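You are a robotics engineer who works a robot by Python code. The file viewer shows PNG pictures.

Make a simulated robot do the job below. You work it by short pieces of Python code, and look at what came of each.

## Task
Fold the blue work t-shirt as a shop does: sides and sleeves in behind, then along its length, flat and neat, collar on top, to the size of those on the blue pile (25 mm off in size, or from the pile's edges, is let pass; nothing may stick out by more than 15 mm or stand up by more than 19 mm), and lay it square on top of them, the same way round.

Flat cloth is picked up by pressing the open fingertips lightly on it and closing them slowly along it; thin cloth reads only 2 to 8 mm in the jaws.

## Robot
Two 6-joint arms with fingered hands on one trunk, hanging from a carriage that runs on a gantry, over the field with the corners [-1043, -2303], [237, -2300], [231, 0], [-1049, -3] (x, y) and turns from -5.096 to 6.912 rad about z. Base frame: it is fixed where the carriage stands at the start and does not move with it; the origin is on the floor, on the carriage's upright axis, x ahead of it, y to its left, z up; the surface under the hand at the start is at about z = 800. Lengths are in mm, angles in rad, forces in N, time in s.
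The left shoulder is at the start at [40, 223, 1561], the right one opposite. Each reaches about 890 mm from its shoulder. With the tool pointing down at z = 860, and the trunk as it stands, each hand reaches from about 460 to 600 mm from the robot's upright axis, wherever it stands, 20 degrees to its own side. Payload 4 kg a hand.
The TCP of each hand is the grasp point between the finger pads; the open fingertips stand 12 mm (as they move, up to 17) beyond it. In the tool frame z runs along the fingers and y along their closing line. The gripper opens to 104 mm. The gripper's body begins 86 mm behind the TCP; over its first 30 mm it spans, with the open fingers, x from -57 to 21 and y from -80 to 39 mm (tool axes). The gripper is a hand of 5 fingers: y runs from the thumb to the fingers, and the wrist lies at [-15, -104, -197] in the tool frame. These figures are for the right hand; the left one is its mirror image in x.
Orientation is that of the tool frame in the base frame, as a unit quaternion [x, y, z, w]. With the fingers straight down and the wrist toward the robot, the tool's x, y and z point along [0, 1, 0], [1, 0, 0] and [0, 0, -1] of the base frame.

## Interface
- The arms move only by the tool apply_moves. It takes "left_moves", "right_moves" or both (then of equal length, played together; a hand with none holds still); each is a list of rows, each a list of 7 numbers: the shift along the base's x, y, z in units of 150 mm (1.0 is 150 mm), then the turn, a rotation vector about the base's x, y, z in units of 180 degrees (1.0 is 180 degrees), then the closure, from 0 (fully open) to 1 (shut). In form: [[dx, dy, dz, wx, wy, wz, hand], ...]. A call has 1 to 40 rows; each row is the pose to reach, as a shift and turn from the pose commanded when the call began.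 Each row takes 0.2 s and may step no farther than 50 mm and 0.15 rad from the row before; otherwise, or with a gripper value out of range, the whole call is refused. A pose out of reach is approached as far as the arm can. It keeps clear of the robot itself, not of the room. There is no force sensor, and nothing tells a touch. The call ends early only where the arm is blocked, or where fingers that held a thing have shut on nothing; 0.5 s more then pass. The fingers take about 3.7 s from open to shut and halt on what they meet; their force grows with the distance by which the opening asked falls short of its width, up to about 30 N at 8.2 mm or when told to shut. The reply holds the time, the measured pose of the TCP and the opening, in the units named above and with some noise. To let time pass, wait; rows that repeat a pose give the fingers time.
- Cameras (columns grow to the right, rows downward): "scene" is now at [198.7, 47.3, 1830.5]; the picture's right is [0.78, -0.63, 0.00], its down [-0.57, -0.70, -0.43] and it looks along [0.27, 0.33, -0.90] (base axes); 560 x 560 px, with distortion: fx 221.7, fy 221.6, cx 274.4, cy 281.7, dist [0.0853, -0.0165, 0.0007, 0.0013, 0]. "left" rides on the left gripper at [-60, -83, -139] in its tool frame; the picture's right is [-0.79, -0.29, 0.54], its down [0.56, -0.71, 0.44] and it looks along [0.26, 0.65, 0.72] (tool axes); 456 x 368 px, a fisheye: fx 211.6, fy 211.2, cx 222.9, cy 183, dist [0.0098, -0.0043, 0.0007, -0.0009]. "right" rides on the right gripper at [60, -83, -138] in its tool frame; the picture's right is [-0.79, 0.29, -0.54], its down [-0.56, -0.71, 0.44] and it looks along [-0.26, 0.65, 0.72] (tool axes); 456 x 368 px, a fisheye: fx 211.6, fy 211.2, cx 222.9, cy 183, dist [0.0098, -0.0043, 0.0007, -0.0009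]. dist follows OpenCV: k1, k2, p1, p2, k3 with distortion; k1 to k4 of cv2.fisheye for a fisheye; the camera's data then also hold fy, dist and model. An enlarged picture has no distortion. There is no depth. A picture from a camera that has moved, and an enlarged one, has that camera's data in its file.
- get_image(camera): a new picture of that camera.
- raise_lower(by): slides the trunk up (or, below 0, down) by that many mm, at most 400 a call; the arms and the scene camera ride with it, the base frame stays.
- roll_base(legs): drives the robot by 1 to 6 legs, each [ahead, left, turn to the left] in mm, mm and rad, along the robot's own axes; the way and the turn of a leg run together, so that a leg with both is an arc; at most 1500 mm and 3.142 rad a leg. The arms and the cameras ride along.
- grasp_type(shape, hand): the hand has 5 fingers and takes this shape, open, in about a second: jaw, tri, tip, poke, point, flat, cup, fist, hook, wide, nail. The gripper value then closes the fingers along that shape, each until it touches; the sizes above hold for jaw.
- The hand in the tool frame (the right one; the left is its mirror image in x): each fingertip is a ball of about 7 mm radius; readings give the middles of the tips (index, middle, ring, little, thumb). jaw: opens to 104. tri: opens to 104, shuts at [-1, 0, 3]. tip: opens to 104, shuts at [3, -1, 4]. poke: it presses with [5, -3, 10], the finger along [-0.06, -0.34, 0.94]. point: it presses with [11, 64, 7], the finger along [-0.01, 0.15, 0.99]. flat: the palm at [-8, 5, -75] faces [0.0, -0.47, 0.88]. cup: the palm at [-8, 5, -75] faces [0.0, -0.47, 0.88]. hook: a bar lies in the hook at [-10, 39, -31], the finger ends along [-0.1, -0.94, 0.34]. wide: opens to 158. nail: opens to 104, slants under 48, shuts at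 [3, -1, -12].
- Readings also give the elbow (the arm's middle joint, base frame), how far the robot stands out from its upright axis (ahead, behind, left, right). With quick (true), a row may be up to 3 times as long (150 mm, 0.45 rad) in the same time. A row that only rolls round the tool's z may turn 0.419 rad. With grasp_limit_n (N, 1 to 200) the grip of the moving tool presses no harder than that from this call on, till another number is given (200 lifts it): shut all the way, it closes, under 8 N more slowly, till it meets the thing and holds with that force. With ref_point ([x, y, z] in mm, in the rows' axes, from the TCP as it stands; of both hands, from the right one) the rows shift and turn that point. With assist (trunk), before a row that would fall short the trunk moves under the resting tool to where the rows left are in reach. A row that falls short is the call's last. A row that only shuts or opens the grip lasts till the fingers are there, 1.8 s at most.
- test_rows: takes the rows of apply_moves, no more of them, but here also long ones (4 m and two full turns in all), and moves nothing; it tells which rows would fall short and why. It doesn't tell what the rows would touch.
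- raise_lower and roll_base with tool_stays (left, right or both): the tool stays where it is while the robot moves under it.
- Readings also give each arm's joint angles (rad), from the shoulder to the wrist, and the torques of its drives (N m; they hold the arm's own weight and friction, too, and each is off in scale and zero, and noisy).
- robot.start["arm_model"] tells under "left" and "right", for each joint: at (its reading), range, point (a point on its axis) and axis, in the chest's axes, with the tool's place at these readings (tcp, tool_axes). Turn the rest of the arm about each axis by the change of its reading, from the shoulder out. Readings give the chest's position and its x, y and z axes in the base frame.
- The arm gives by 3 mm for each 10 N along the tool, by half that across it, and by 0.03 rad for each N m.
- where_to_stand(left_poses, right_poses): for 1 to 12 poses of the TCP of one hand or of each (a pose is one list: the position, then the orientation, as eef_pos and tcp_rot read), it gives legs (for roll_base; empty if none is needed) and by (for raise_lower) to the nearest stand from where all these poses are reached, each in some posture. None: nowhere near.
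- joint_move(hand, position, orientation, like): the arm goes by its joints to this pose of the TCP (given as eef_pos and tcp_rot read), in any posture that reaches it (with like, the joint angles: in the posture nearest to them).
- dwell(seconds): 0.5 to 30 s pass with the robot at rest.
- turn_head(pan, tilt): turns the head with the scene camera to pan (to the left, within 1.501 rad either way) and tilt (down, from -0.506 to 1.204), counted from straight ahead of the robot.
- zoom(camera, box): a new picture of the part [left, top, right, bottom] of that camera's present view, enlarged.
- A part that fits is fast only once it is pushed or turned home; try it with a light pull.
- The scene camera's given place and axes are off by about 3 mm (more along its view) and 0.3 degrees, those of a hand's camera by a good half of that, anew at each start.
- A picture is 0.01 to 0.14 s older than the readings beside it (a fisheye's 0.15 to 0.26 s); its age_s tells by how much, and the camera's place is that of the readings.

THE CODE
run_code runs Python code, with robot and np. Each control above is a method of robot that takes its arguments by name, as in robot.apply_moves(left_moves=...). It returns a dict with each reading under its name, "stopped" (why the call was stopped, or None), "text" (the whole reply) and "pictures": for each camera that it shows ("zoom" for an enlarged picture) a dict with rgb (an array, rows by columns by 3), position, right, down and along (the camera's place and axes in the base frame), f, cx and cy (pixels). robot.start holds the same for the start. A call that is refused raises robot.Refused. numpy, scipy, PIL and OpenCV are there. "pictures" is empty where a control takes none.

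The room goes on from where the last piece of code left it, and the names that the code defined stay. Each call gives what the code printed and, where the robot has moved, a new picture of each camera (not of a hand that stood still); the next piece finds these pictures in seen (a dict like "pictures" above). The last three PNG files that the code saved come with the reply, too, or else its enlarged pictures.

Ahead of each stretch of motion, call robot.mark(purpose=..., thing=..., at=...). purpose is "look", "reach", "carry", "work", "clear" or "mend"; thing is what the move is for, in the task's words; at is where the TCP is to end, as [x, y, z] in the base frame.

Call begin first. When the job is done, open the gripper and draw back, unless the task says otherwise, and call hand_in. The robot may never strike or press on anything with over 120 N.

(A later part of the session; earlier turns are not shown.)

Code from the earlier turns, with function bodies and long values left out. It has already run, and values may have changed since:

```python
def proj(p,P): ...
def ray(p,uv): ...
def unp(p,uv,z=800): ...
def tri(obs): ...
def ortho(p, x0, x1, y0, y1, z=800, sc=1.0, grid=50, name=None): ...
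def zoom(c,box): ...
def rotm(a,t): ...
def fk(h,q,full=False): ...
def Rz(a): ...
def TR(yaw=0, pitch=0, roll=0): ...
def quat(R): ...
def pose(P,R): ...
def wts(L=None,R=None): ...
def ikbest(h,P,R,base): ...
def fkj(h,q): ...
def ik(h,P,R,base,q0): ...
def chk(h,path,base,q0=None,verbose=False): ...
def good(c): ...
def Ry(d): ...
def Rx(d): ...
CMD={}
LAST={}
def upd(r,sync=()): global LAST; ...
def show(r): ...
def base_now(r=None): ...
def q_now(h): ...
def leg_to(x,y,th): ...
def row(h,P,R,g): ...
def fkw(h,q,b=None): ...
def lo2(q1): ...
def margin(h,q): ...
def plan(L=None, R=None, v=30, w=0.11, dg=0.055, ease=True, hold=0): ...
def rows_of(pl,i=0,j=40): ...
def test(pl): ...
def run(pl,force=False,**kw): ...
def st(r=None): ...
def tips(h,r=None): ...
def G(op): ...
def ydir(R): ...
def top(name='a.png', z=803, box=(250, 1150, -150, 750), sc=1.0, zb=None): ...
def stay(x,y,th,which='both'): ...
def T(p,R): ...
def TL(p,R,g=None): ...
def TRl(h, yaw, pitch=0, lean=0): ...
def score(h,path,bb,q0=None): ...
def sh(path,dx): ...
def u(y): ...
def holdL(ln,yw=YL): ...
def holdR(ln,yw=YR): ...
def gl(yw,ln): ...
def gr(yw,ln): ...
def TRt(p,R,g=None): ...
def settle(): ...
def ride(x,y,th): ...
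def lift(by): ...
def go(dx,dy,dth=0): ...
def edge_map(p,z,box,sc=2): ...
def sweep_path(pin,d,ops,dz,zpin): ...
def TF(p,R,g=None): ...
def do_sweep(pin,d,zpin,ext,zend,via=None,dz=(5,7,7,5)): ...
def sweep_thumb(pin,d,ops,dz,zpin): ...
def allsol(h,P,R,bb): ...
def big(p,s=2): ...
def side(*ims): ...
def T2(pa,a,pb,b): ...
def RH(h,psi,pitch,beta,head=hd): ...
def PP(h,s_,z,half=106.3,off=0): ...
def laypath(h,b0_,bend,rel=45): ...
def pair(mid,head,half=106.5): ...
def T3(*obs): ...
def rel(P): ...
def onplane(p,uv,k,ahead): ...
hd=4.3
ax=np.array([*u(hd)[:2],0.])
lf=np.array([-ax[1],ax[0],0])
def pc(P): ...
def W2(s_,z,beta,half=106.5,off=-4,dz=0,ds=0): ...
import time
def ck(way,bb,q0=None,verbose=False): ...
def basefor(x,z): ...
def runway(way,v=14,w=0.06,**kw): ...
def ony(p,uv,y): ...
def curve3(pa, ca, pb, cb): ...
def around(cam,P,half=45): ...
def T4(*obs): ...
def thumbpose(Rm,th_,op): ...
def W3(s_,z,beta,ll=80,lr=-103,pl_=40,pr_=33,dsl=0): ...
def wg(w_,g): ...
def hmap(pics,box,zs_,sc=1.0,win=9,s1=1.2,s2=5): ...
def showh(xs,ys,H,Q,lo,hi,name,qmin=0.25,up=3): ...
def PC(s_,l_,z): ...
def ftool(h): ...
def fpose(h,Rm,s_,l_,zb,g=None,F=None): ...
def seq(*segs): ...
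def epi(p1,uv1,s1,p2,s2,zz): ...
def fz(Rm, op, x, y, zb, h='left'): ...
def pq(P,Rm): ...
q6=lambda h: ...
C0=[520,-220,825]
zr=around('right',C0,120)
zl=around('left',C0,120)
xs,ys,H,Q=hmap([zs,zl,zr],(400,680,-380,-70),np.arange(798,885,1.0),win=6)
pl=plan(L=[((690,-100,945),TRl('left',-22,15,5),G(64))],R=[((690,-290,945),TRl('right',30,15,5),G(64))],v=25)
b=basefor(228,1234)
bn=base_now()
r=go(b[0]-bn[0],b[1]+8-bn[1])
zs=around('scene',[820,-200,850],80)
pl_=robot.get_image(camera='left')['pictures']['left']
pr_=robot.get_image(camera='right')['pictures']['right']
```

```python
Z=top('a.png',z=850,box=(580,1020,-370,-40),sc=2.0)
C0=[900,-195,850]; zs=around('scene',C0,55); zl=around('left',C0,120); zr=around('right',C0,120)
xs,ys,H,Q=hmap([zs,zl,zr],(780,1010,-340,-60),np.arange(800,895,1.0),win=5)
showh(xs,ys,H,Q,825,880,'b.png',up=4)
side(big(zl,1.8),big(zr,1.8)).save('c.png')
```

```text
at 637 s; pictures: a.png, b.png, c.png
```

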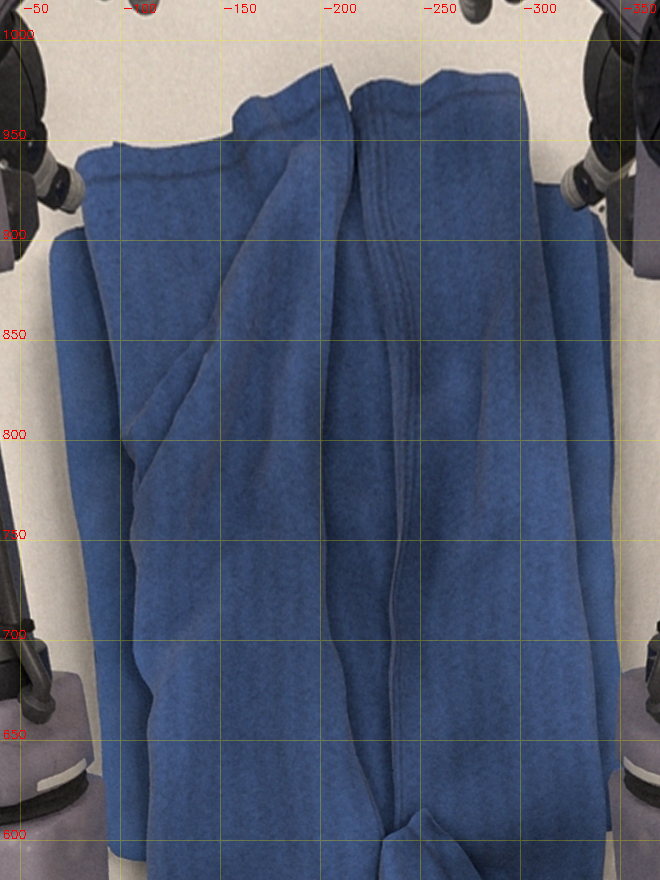

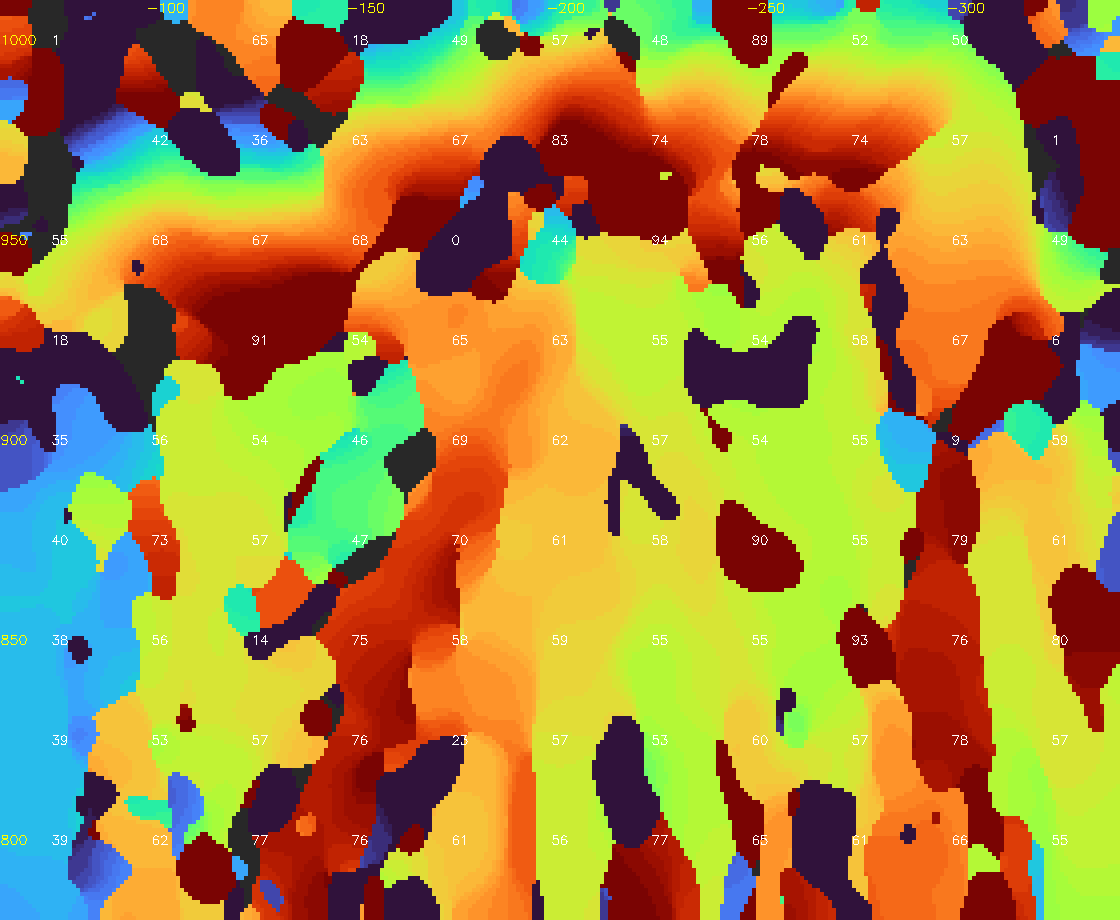

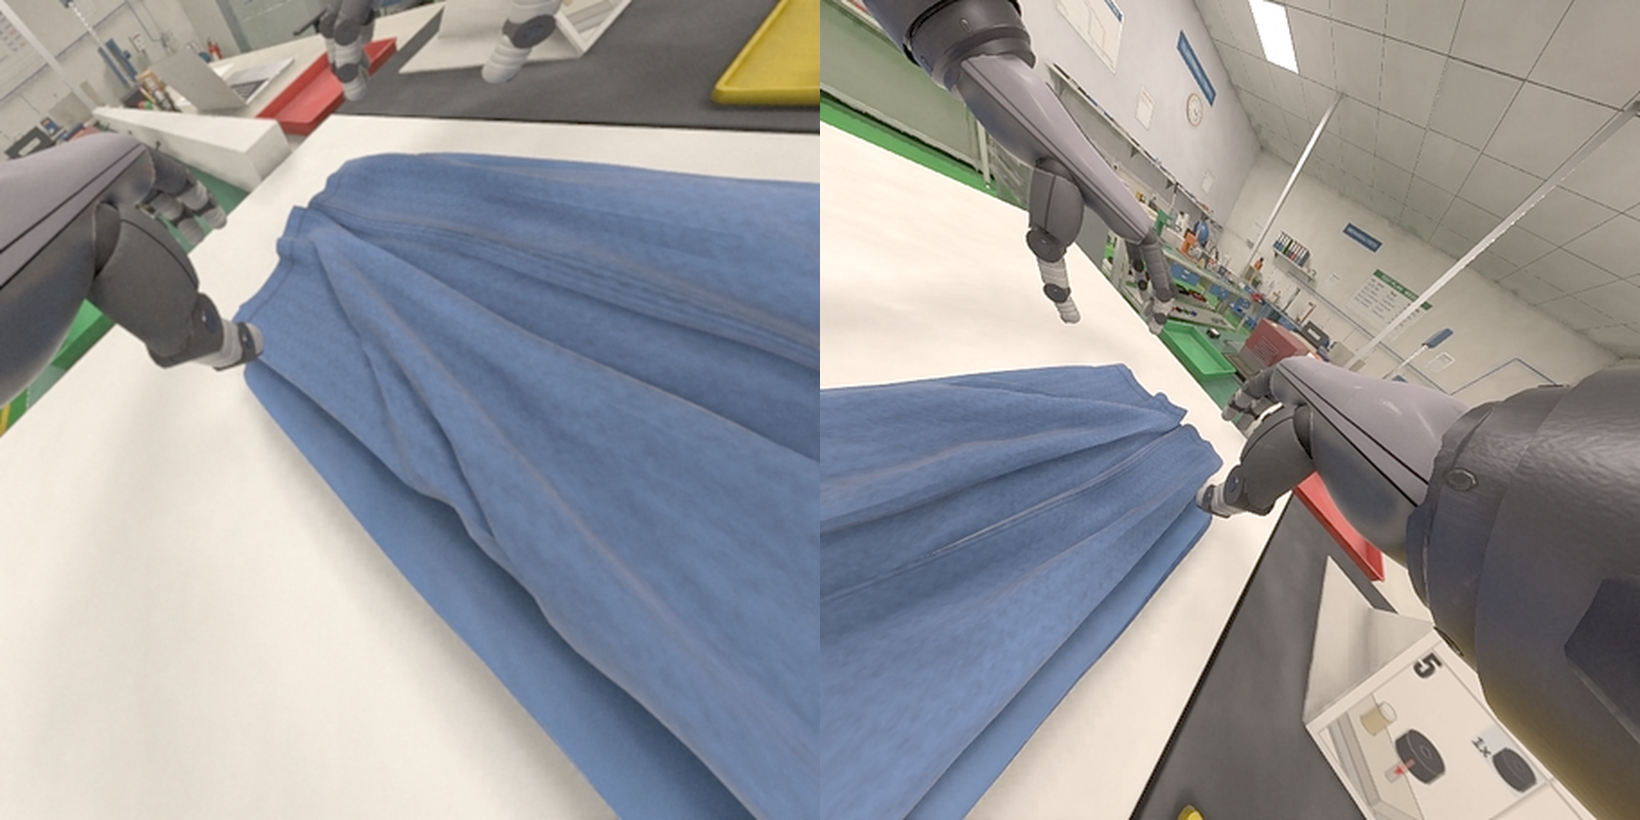

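```python
ya=lambda x:-221+(x-604)*np.tan(np.radians(hd))     # strip axis
def WD(x,z,psi,pit,half=66,sk=0,off=0):
    c=np.array([x,ya(x)+off,z])
    return ((c+lf*half-ax*sk,RH('left',psi,pit,0,hd),None),(c-lf*half+ax*sk,RH('right',psi,pit,0,hd),None))
def chkw(way,b):
    for k,h in enumerate(('left','right')):
        q=q6(h)
        for w_ in way:
            q,e,pts=ik(h,w_[k][0],w_[k][1],b,q); print(h,np.round(w_[k][0]),'e',round(e,1),np.round(q,2),'elb',np.round(pts[2]))
arc=lambda th,r=308:(632+r*np.cos(np.radians(th)),850+r*np.sin(np.radians(th)))
w1=[WD(*arc(5),28,2),WD(*arc(25),36,22),WD(*arc(50),44,42),WD(*arc(70),48,55),WD(*arc(86),52,62)]
chkw(w1,base_now())
w2=[WD(*arc(86),40,55),WD(*arc(110),42,55),WD(*arc(140),45,50),WD(*arc(165),45,50),WD(340,825,45,50)]
print(); chkw(w2,basefor(-140,1234))
```

```text
left [ 934. -130.  877.] e 0.1 [ 0.84 -0.29  0.96  0.02 -1.17 -0.34] elb [ 524.  -98. 1036.]
left [ 906. -132.  980.] e 0.2 [ 0.66 -0.27  1.54  0.28 -1.31 -0.51] elb [486. -94. 992.]
left [ 825. -138. 1086.] e 0.2 [ 0.5  -0.21  2.05  0.6  -1.39 -0.49] elb [446. -78. 954.]
left [ 732. -145. 1139.] e 0.0 [ 0.33 -0.18  2.4   0.79 -1.37 -0.41] elb [394. -71. 924.]
left [ 649. -151. 1157.] e 33.1 [ 0.18  0.09  2.51  1.17 -1.1  -0.38] elb [341.  17. 903.]
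right [ 944. -262.  877.] e 0.1 [ 0.83 -0.27  0.98  0.03 -1.18 -0.35] elb [ 543. -351. 1034.]
right [ 916. -264.  980.] e 0.3 [ 0.66 -0.25  1.55  0.3  -1.31 -0.5 ] elb [ 508. -363.  990.]
right [ 835. -270. 1086.] e 0.2 [ 0.5  -0.18  2.05  0.63 -1.39 -0.47] elb [ 470. -390.  952.]
right [ 742. -277. 1139.] e 0.0 [ 0.32 -0.12  2.41  0.83 -1.34 -0.38] elb [ 419. -412.  920.]
right [ 658. -283. 1157.] e 33.0 [ 0.17  0.17  2.51  1.21 -1.03 -0.36] elb [ 378. -516.  905.]

left [ 649. -151. 1157.] e 0.0 [ 0.97 -0.07  1.25  0.9  -0.87 -0.71] elb [ 184.  -58. 1064.]
left [ 522. -161. 1139.] e 0.1 [ 0.62 -0.12  1.86  0.77 -1.09 -0.52] elb [108. -79. 973.]
left [ 391. -171. 1048.] e 0.0 [ 0.21 -0.15  2.25  0.79 -1.23 -0.57] elb [ -12. -101.  908.]
left [ 330. -175.  930.] e 0.0 [-0.13 -0.1   2.25  0.98 -1.01 -0.87] elb [-128.  -93.  891.]
left [ 335. -175.  825.] e 0.0 [-0.15 -0.02  1.96  1.26 -0.84 -1.21] elb [-139.  -65.  889.]
right [ 658. -283. 1157.] e 0.0 [ 0.97 -0.09  1.25  0.88 -0.86 -0.71] elb [ 213. -447. 1064.]
right [ 532. -293. 1139.] e 0.1 [ 0.62 -0.14  1.86  0.75 -1.09 -0.52] elb [ 135. -434.  974.]
right [ 401. -302. 1048.] e 0.0 [ 0.21 -0.2   2.25  0.76 -1.25 -0.59] elb [  13. -425.  911.]
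right [ 339. -307.  930.] e 0.0 [-0.13 -0.15  2.24  0.96 -1.03 -0.89] elb [-100. -451.  893.]
right [ 345. -307.  825.] e 0.0 [-0.15 -0.05  1.95  1.24 -0.85 -1.21] elb [-108. -484.  890.]
at 637 s; pictures: none, as the robot has not moved
```

```python
RL=RH('left',26,-3,0,hd); RR=RH('right',26,-4,0,hd)
PL=np.array([931,-133,852.7]); PR=np.array([961,-262,852.7])
robot.mark(purpose='reach',thing="t-shirt's hem",at=((PL+PR)/2).tolist())
pl=seq(dict(L=[(PL+[0,0,35],RL,G(54)),(PL,None,None)],R=[(PR+[0,0,35],RR,G(54)),(PR,None,None)],v=16))
print(test(pl)); r=run(pl); st(); print(np.round(tips('left')),np.round(tips('right')))
pl=plan(L=[(None,None,1.0)],R=[(None,None,1.0)],dg=0.05,hold=2); r=run(pl); print(LAST['left_opening'],LAST['right_opening'])
pl_=around('left',PL,100); pr_=around('right',PR,100)
side(big(pl_,1.8),big(pr_,1.8)).save('c.png')
```

```text
['every row is in reach']
left pos [930.0, -133.2, 853.1] err [-1.  -0.2  0.4] open 54.3 q [0.887, -0.3, 0.0, 0.808, -0.042, -1.141, -0.271] tq [24.3, -4.14, 0.04, 10.04, -0.81, 0.5, -0.05]
right pos [959.8, -262.0, 852.4] err [-1.2  0.  -0.3] open 54.1 q [1.012, -0.257, 0.0, 0.583, 0.016, -1.054, -0.274] tq [16.51, -4.18, -0.47, 6.04, -0.87, 0.53, 0.05]
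base [ 2.2860e+02 -2.4510e+02  7.6000e-02  1.2344e+03] t 640.3
[[ 958. -154.  847.]
 [ 965. -136.  848.]
 [ 972. -119.  850.]
 [ 981. -100.  863.]
 [ 898. -121.  852.]] [[ 984. -237.  847.]
 [ 994. -254.  846.]
 [1005. -270.  849.]
 [1016. -287.  861.]
 [ 929. -279.  852.]]
7.8 4.6
at 646 s; pictures: scene, right, left, c.png
```

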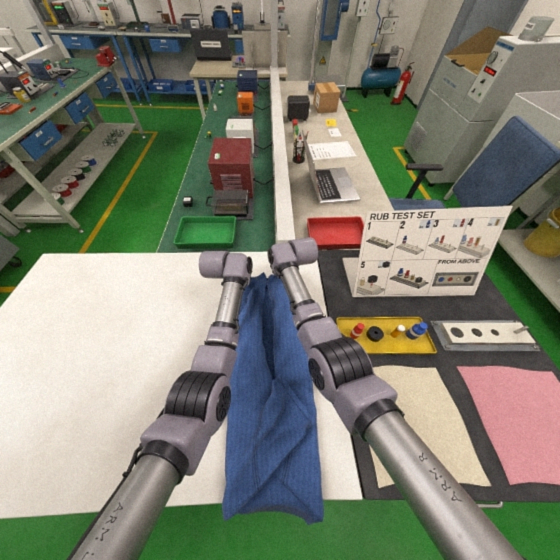

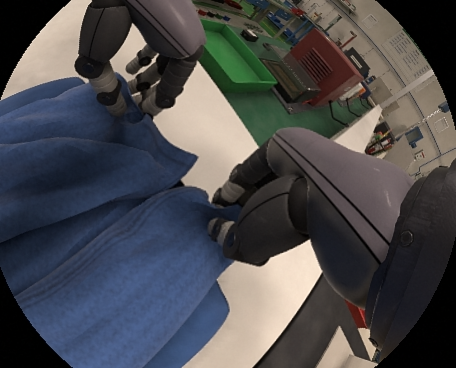

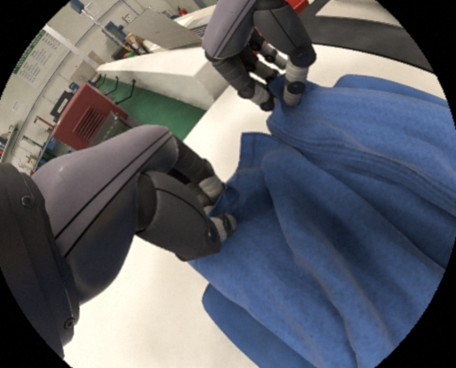

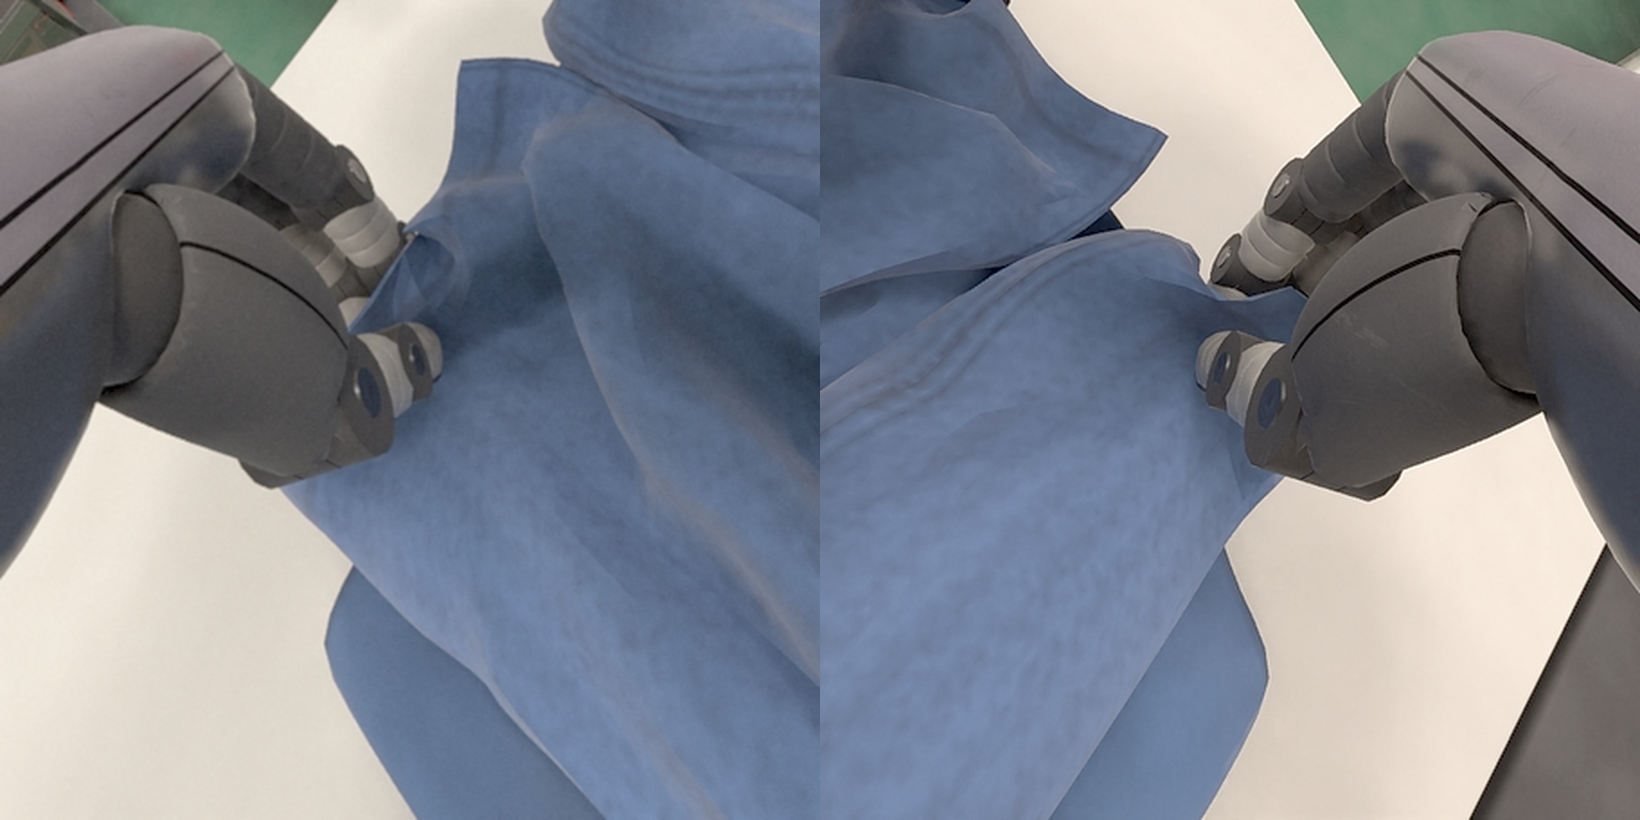

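```python
robot.mark(purpose='work',thing="t-shirt's hem half",at=[905,-198,985])
way=[WD(945,885,28,4,66,9),WD(932,935,32,14,69,6),WD(905,990,36,24,71,5)]
pl=plan(L=[w_[0] for w_ in way],R=[w_[1] for w_ in way],v=14,w=0.06); print(test(pl)); r=run(pl); st()
zs=around('scene',[780,-200,900],95); big(zs,1.7).save('a.png')
pl_=robot.get_image(camera='left')['pictures']['left']; pr_=robot.get_image(camera='right')['pictures']['right']
side(big(pl_,1.8),big(pr_,1.8)).save('c.png')
```

```text
['every row is in reach']
left pos [893.2, -128.2, 989.1] err [-1.5 -0.3 -0.9] open 6.0 q [0.627, -0.265, 0.0, 1.621, 0.3, -1.326, -0.504] tq [22.19, -3.54, 0.06, 10.43, -0.18, 1.0, 0.04]
right pos [914.0, -268.6, 988.7] err [-1.3  0.2 -1.3] open 0.0 q [0.651, -0.232, 0.0, 1.583, 0.33, -1.311, -0.499] tq [15.13, -4.03, 0.27, 6.34, -0.09, 1.01, 0.1]
base [ 2.2830e+02 -2.4510e+02  7.6000e-02  1.2345e+03] t 649.8
at 650 s; pictures: scene, right, left, a.png, c.png
```

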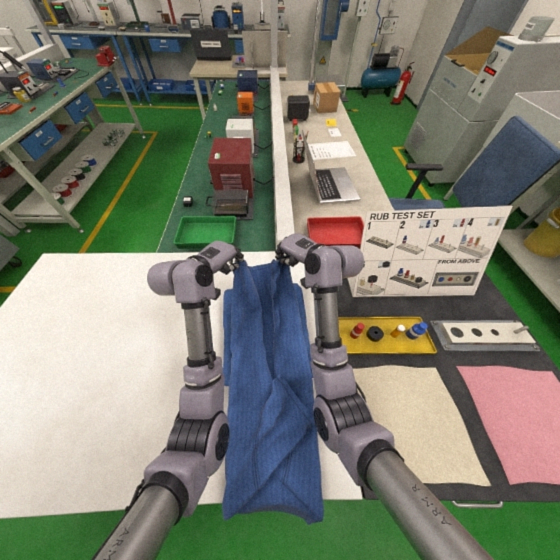

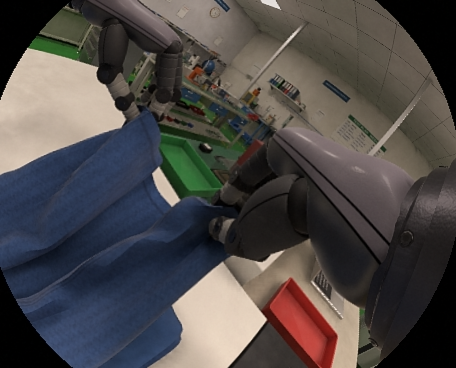

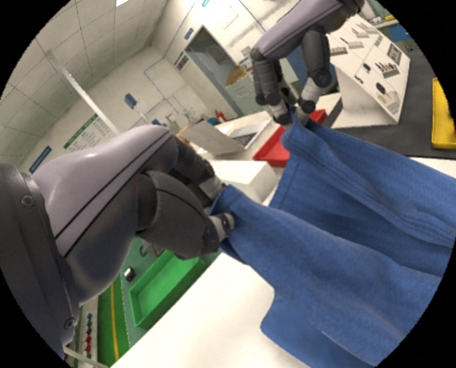

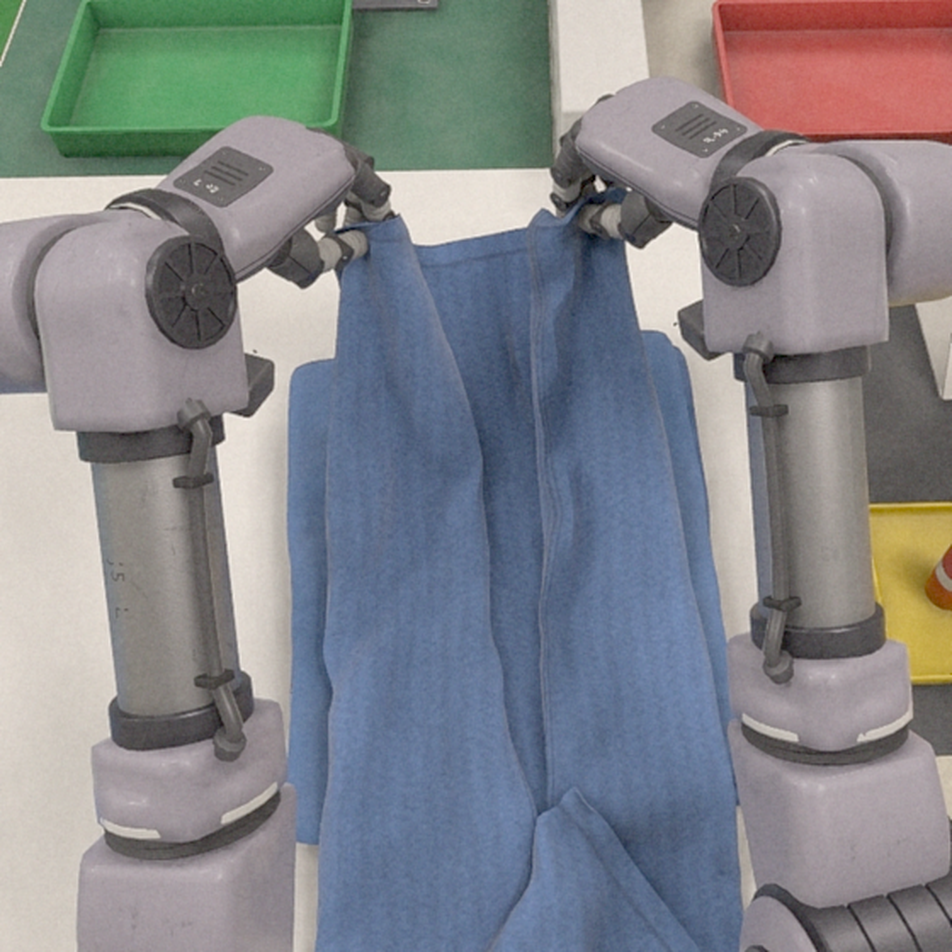

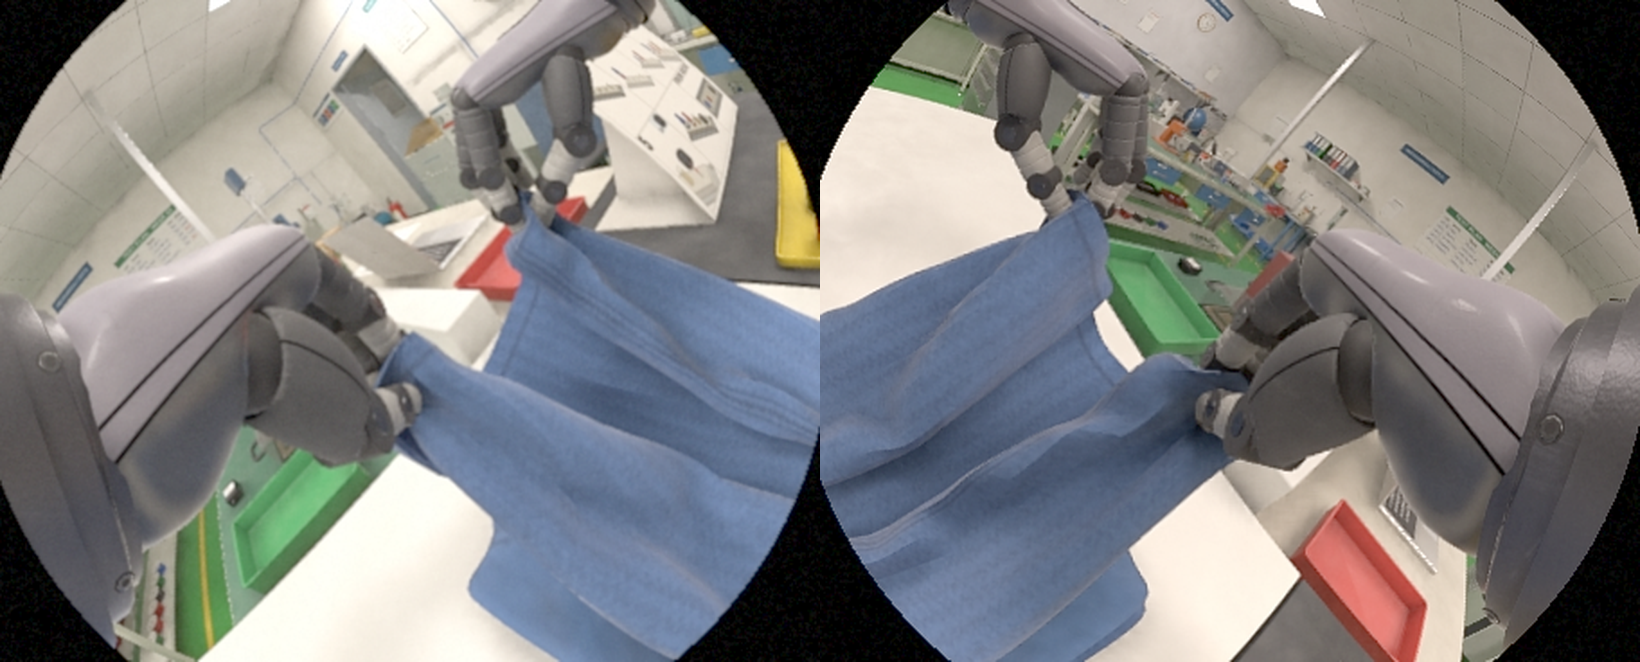

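```python
a=around('left',np.array(LAST['right_eef_pos'])+[0,10,-20],50); b_=around('right',np.array(LAST['left_eef_pos'])+[0,-10,-20],50)
side(big(a,1.9),big(b_,1.9)).save('c.png')
zs=around('scene',[900,-198,975],40); big(zs,1.7).save('a.png')
```

```text
at 650 s; pictures: c.png, a.png
```

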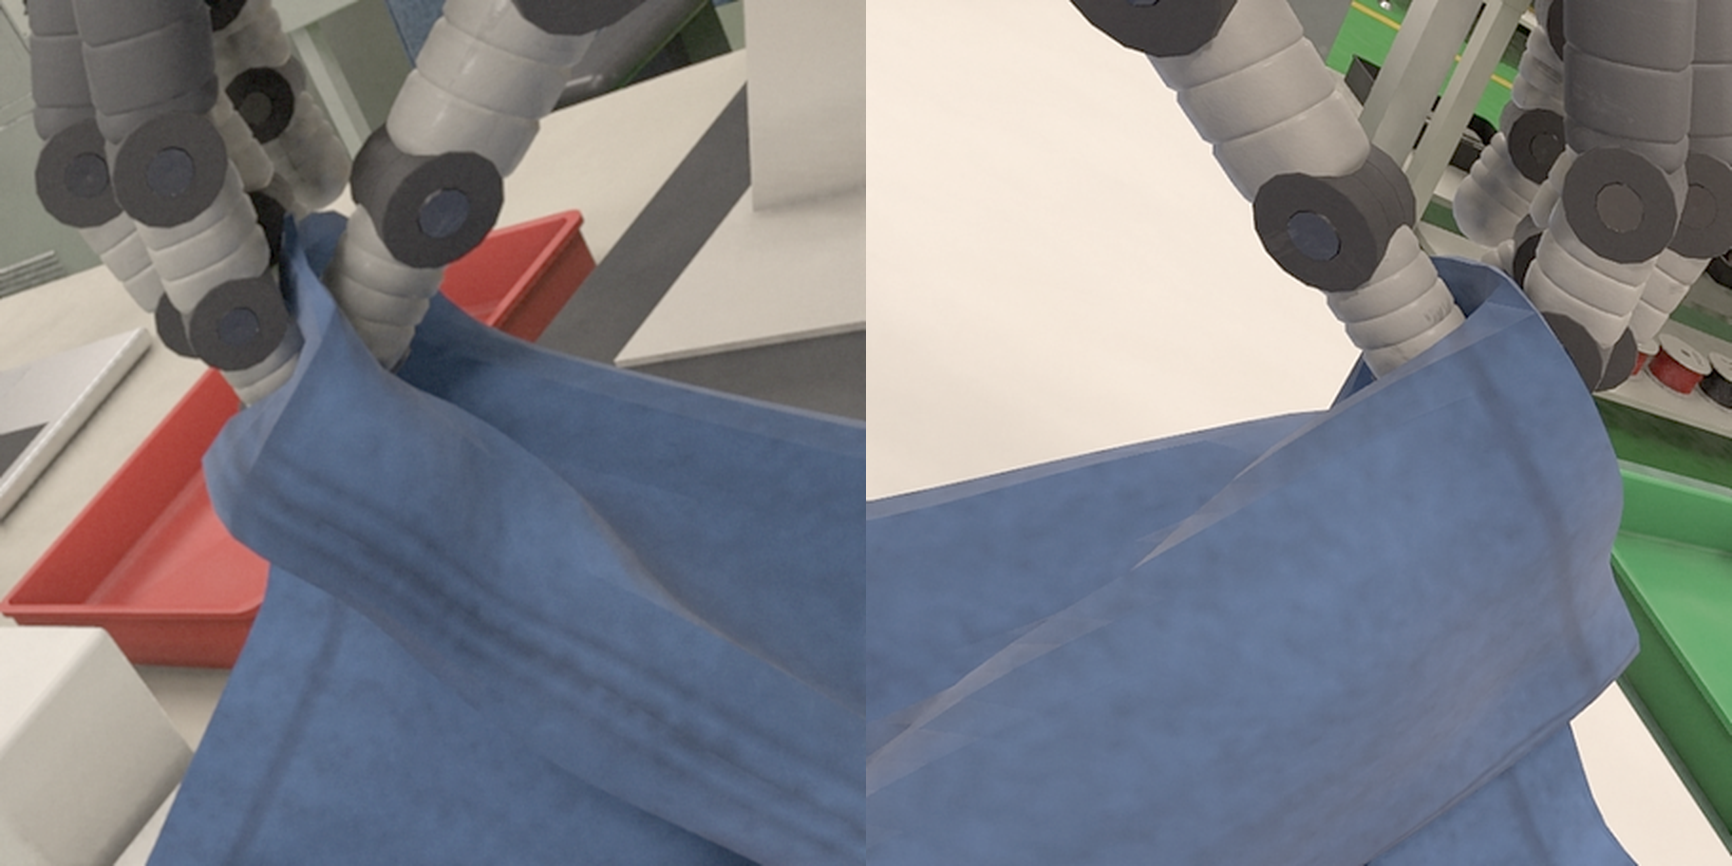

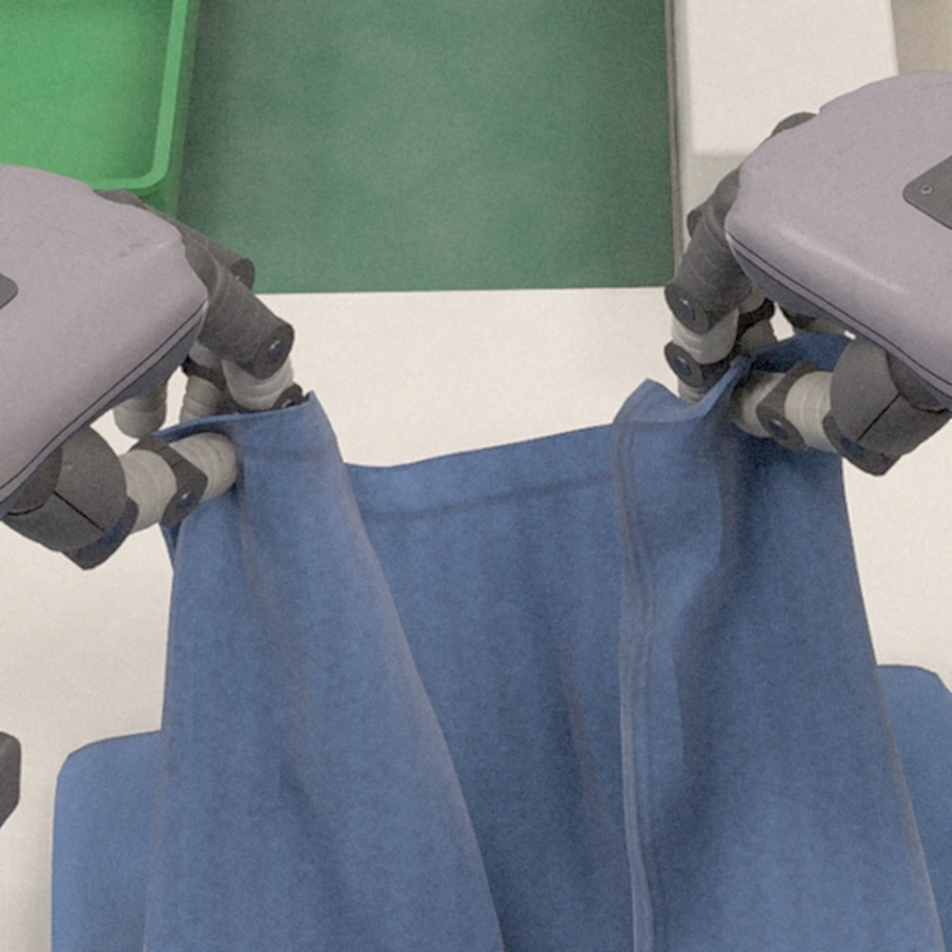

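```python
for uv in [(1570-866,720),(1600-866,820)]:
    print(uv); epi(b_,uv,1.9,zs,1.7,range(900,990,12))
for uv in [(268,570),(150,860)]:
    print(uv); epi(a,uv,1.9,zs,1.7,range(920,990,12))
zl=around('left',np.array(LAST['left_eef_pos'])+[0,15,-40],80); big(zl,2).save('a.png')
```

```text
(704, 720)
900 [ 980. -116.  900.] [227. 443.]
912 [ 966. -129.  912.] [262. 451.]
924 [ 952. -141.  924.] [298. 460.]
936 [ 939. -154.  936.] [335. 469.]
948 [ 925. -167.  948.] [375. 479.]
960 [ 912. -180.  960.] [416. 489.]
972 [ 898. -192.  972.] [460. 500.]
984 [ 884. -205.  984.] [506. 511.]
(734, 820)
900 [ 970. -149.  900.] [335. 465.]
912 [ 957. -159.  912.] [364. 472.]
924 [ 944. -170.  924.] [396. 480.]
936 [ 931. -181.  936.] [428. 488.]
948 [ 918. -191.  948.] [462. 497.]
960 [ 905. -202.  960.] [498. 506.]
972 [ 892. -212.  972.] [535. 515.]
984 [ 879. -223.  984.] [574. 525.]
(268, 570)
920 [ 994. -294.  920.] [814. 354.]
932 [ 976. -280.  932.] [773. 373.]
944 [ 957. -266.  944.] [730. 394.]
956 [ 939. -253.  956.] [684. 417.]
968 [ 921. -239.  968.] [636. 440.]
980 [ 903. -225.  980.] [584. 465.]
(150, 860)
920 [ 960. -210.  920.] [534. 443.]
932 [ 945. -202.  932.] [506. 459.]
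944 [ 929. -195.  944.] [477. 476.]
956 [ 913. -187.  956.] [446. 493.]
968 [ 897. -180.  968.] [413. 512.]
980 [ 882. -172.  980.] [379. 531.]
at 650 s; pictures: a.png
```

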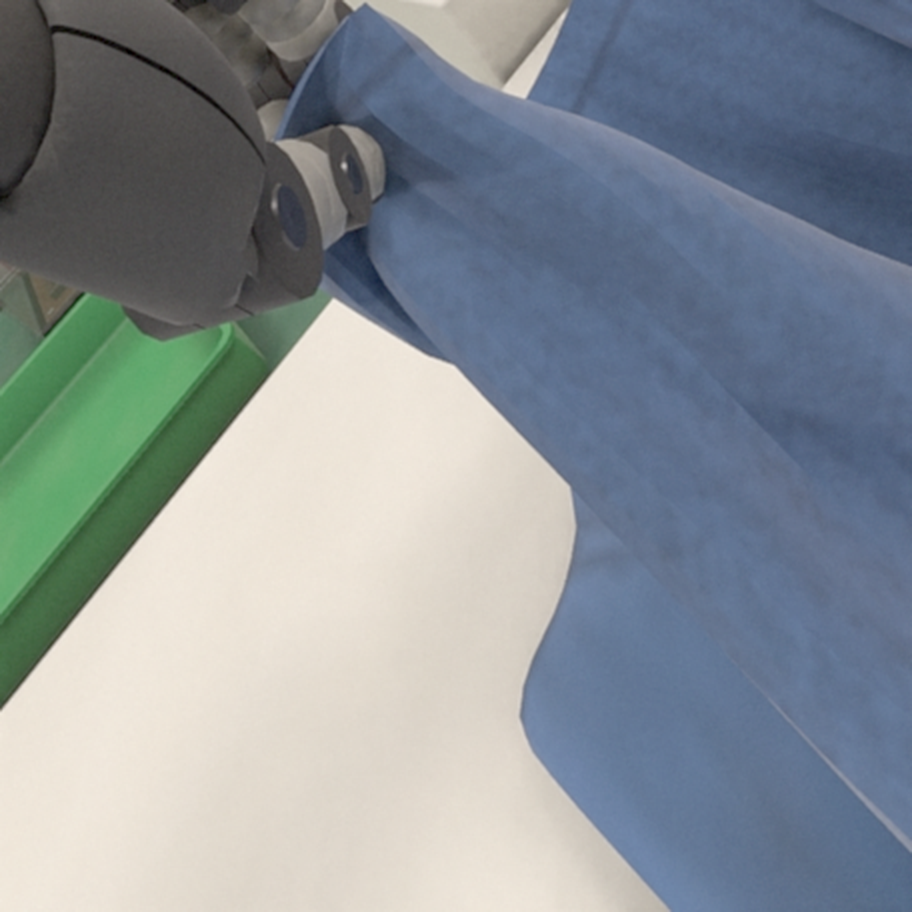

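```python
robot.mark(purpose='mend',thing="t-shirt's hem",at=[952,-200,860])
Lw=[((922,-100,960),RH('left',28,14,0,hd),None),((942,-68,915),RH('left',22,6,0,hd),None),((946,-75,895),RH('left',22,3,0,hd),None)]
Rw=[((942,-268,930),RH('right',31,12,0,hd),None),((959,-268,878),RH('right',27,2,0,hd),None),((962,-268,860),RH('right',26,-1,0,hd),None)]
pl=plan(L=Lw,R=Rw,v=12,w=0.06); print(test(pl)); r=run(pl); st()
zs=around('scene',[830,-190,860],80); big(zs,1.7).save('a.png')
pl_=robot.get_image(camera='left')['pictures']['left']; pr_=robot.get_image(camera='right')['pictures']['right']
side(big(pl_,1.8),big(pr_,1.8)).save('c.png')
```

```text
['every row is in reach']
left pos [944.7, -75.0, 894.9] err [-1.3  0.  -0.1] open 6.0 q [0.857, -0.208, 0.0, 0.998, 0.044, -1.189, -0.276] tq [25.79, -2.85, 0.35, 11.16, -0.82, 0.92, -0.06]
right pos [961.1, -268.2, 859.1] err [-0.9 -0.2 -0.9] open 0.0 q [0.946, -0.25, 0.0, 0.724, 0.028, -1.08, -0.302] tq [17.61, -3.51, -0.49, 6.62, -0.76, 0.78, 0.25]
base [ 2.2830e+02 -2.4520e+02  7.6000e-02  1.2345e+03] t 653.2
at 654 s; pictures: scene, right, left, a.png, c.png
```

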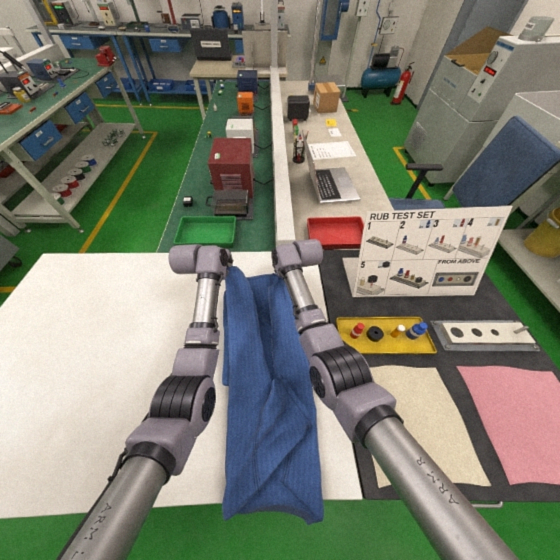

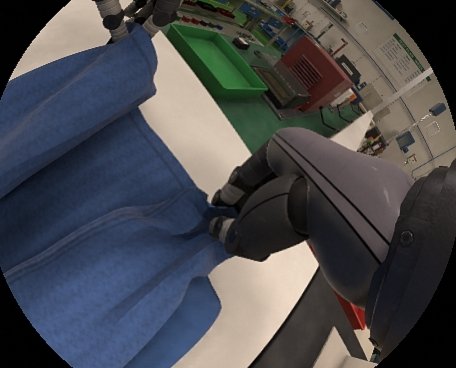

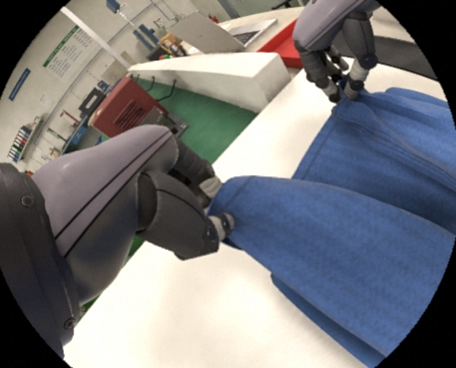

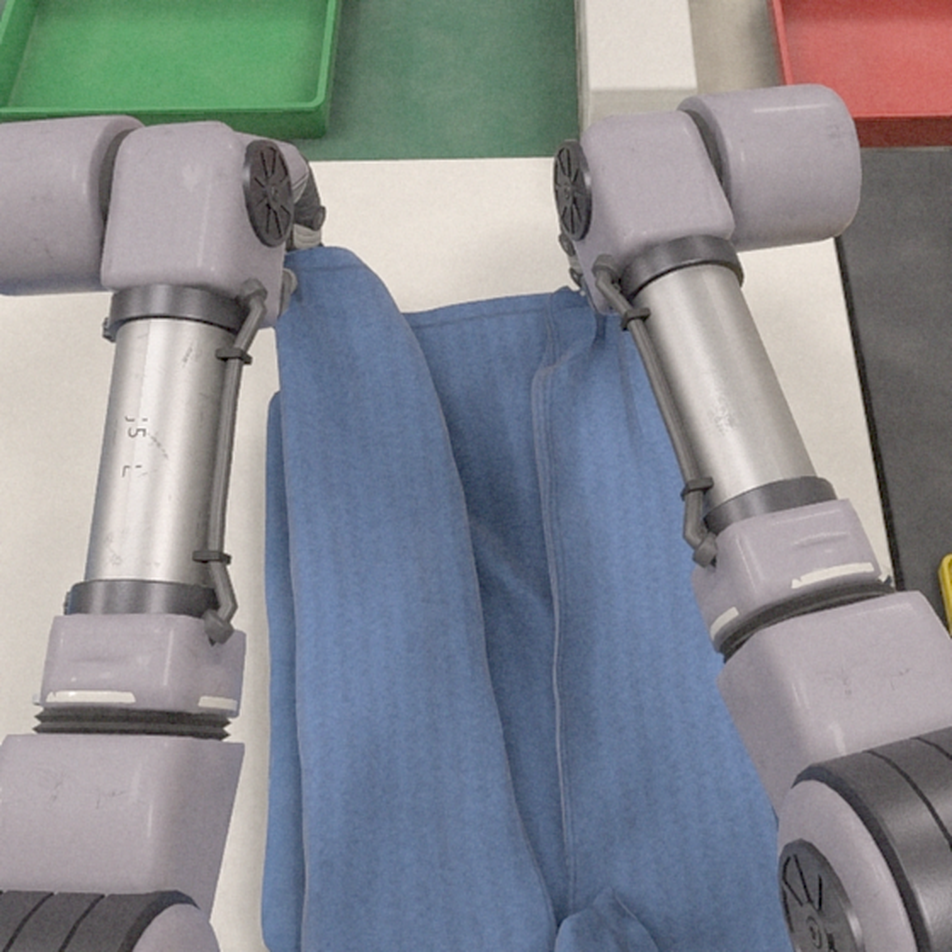

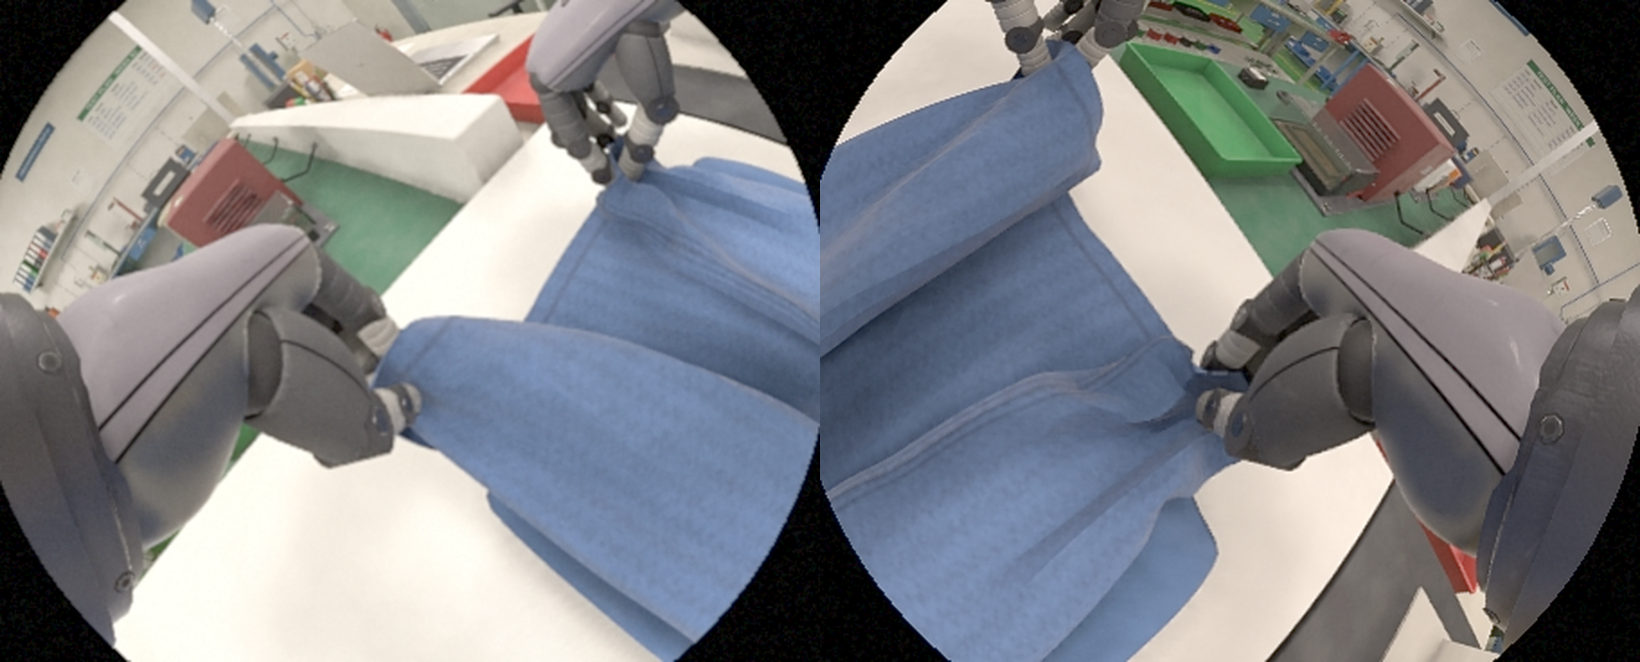

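```python
for uv in [(1070-820,195),(1100-820,245),(1140-820,295),(1185-820,345)]: print(np.round(unp(pr_,np.array(uv)/1.8,843)))
Lw=[((947,-120,903),TRl('left',-20,3,14),None),((949,-155,892),TRl('left',-20,2,20),None),((949,-148,870),TRl('left',-20,1,12),None),((948,-140,860),TRl('left',-20,0,3),None)]
pl=plan(L=Lw,v=10,w=0.06); print(test(pl)); r=run(pl); st()
zs=around('scene',[830,-190,860],80); big(zs,1.7).save('a.png')
pl_=robot.get_image(camera='left')['pictures']['left']; pr_=robot.get_image(camera='right')['pictures']['right']
side(big(pl_,1.8),big(pr_,1.8)).save('c.png')
```

```text
[ 962. -129.  843.]
[ 964. -166.  843.]
[ 970. -201.  843.]
[ 978. -235.  843.]
['every row is in reach']
left pos [946.6, -140.0, 859.0] err [-1.4  0.  -1. ] open 6.0 q [0.932, -0.283, 0.0, 0.737, 0.026, -1.066, -0.234] tq [26.47, -3.7, 0.03, 11.36, -0.85, 0.77, 0.02]
right pos [961.1, -268.1, 859.0] err [-0.9 -0.1 -1. ] open 0.0 q [0.944, -0.25, 0.0, 0.726, 0.03, -1.079, -0.302] tq [16.83, -3.81, -0.01, 6.24, -0.87, 0.76, 0.24]
base [ 2.2830e+02 -2.4510e+02  7.6000e-02  1.2345e+03] t 657.0
at 657 s; pictures: scene, left, a.png, c.png
```

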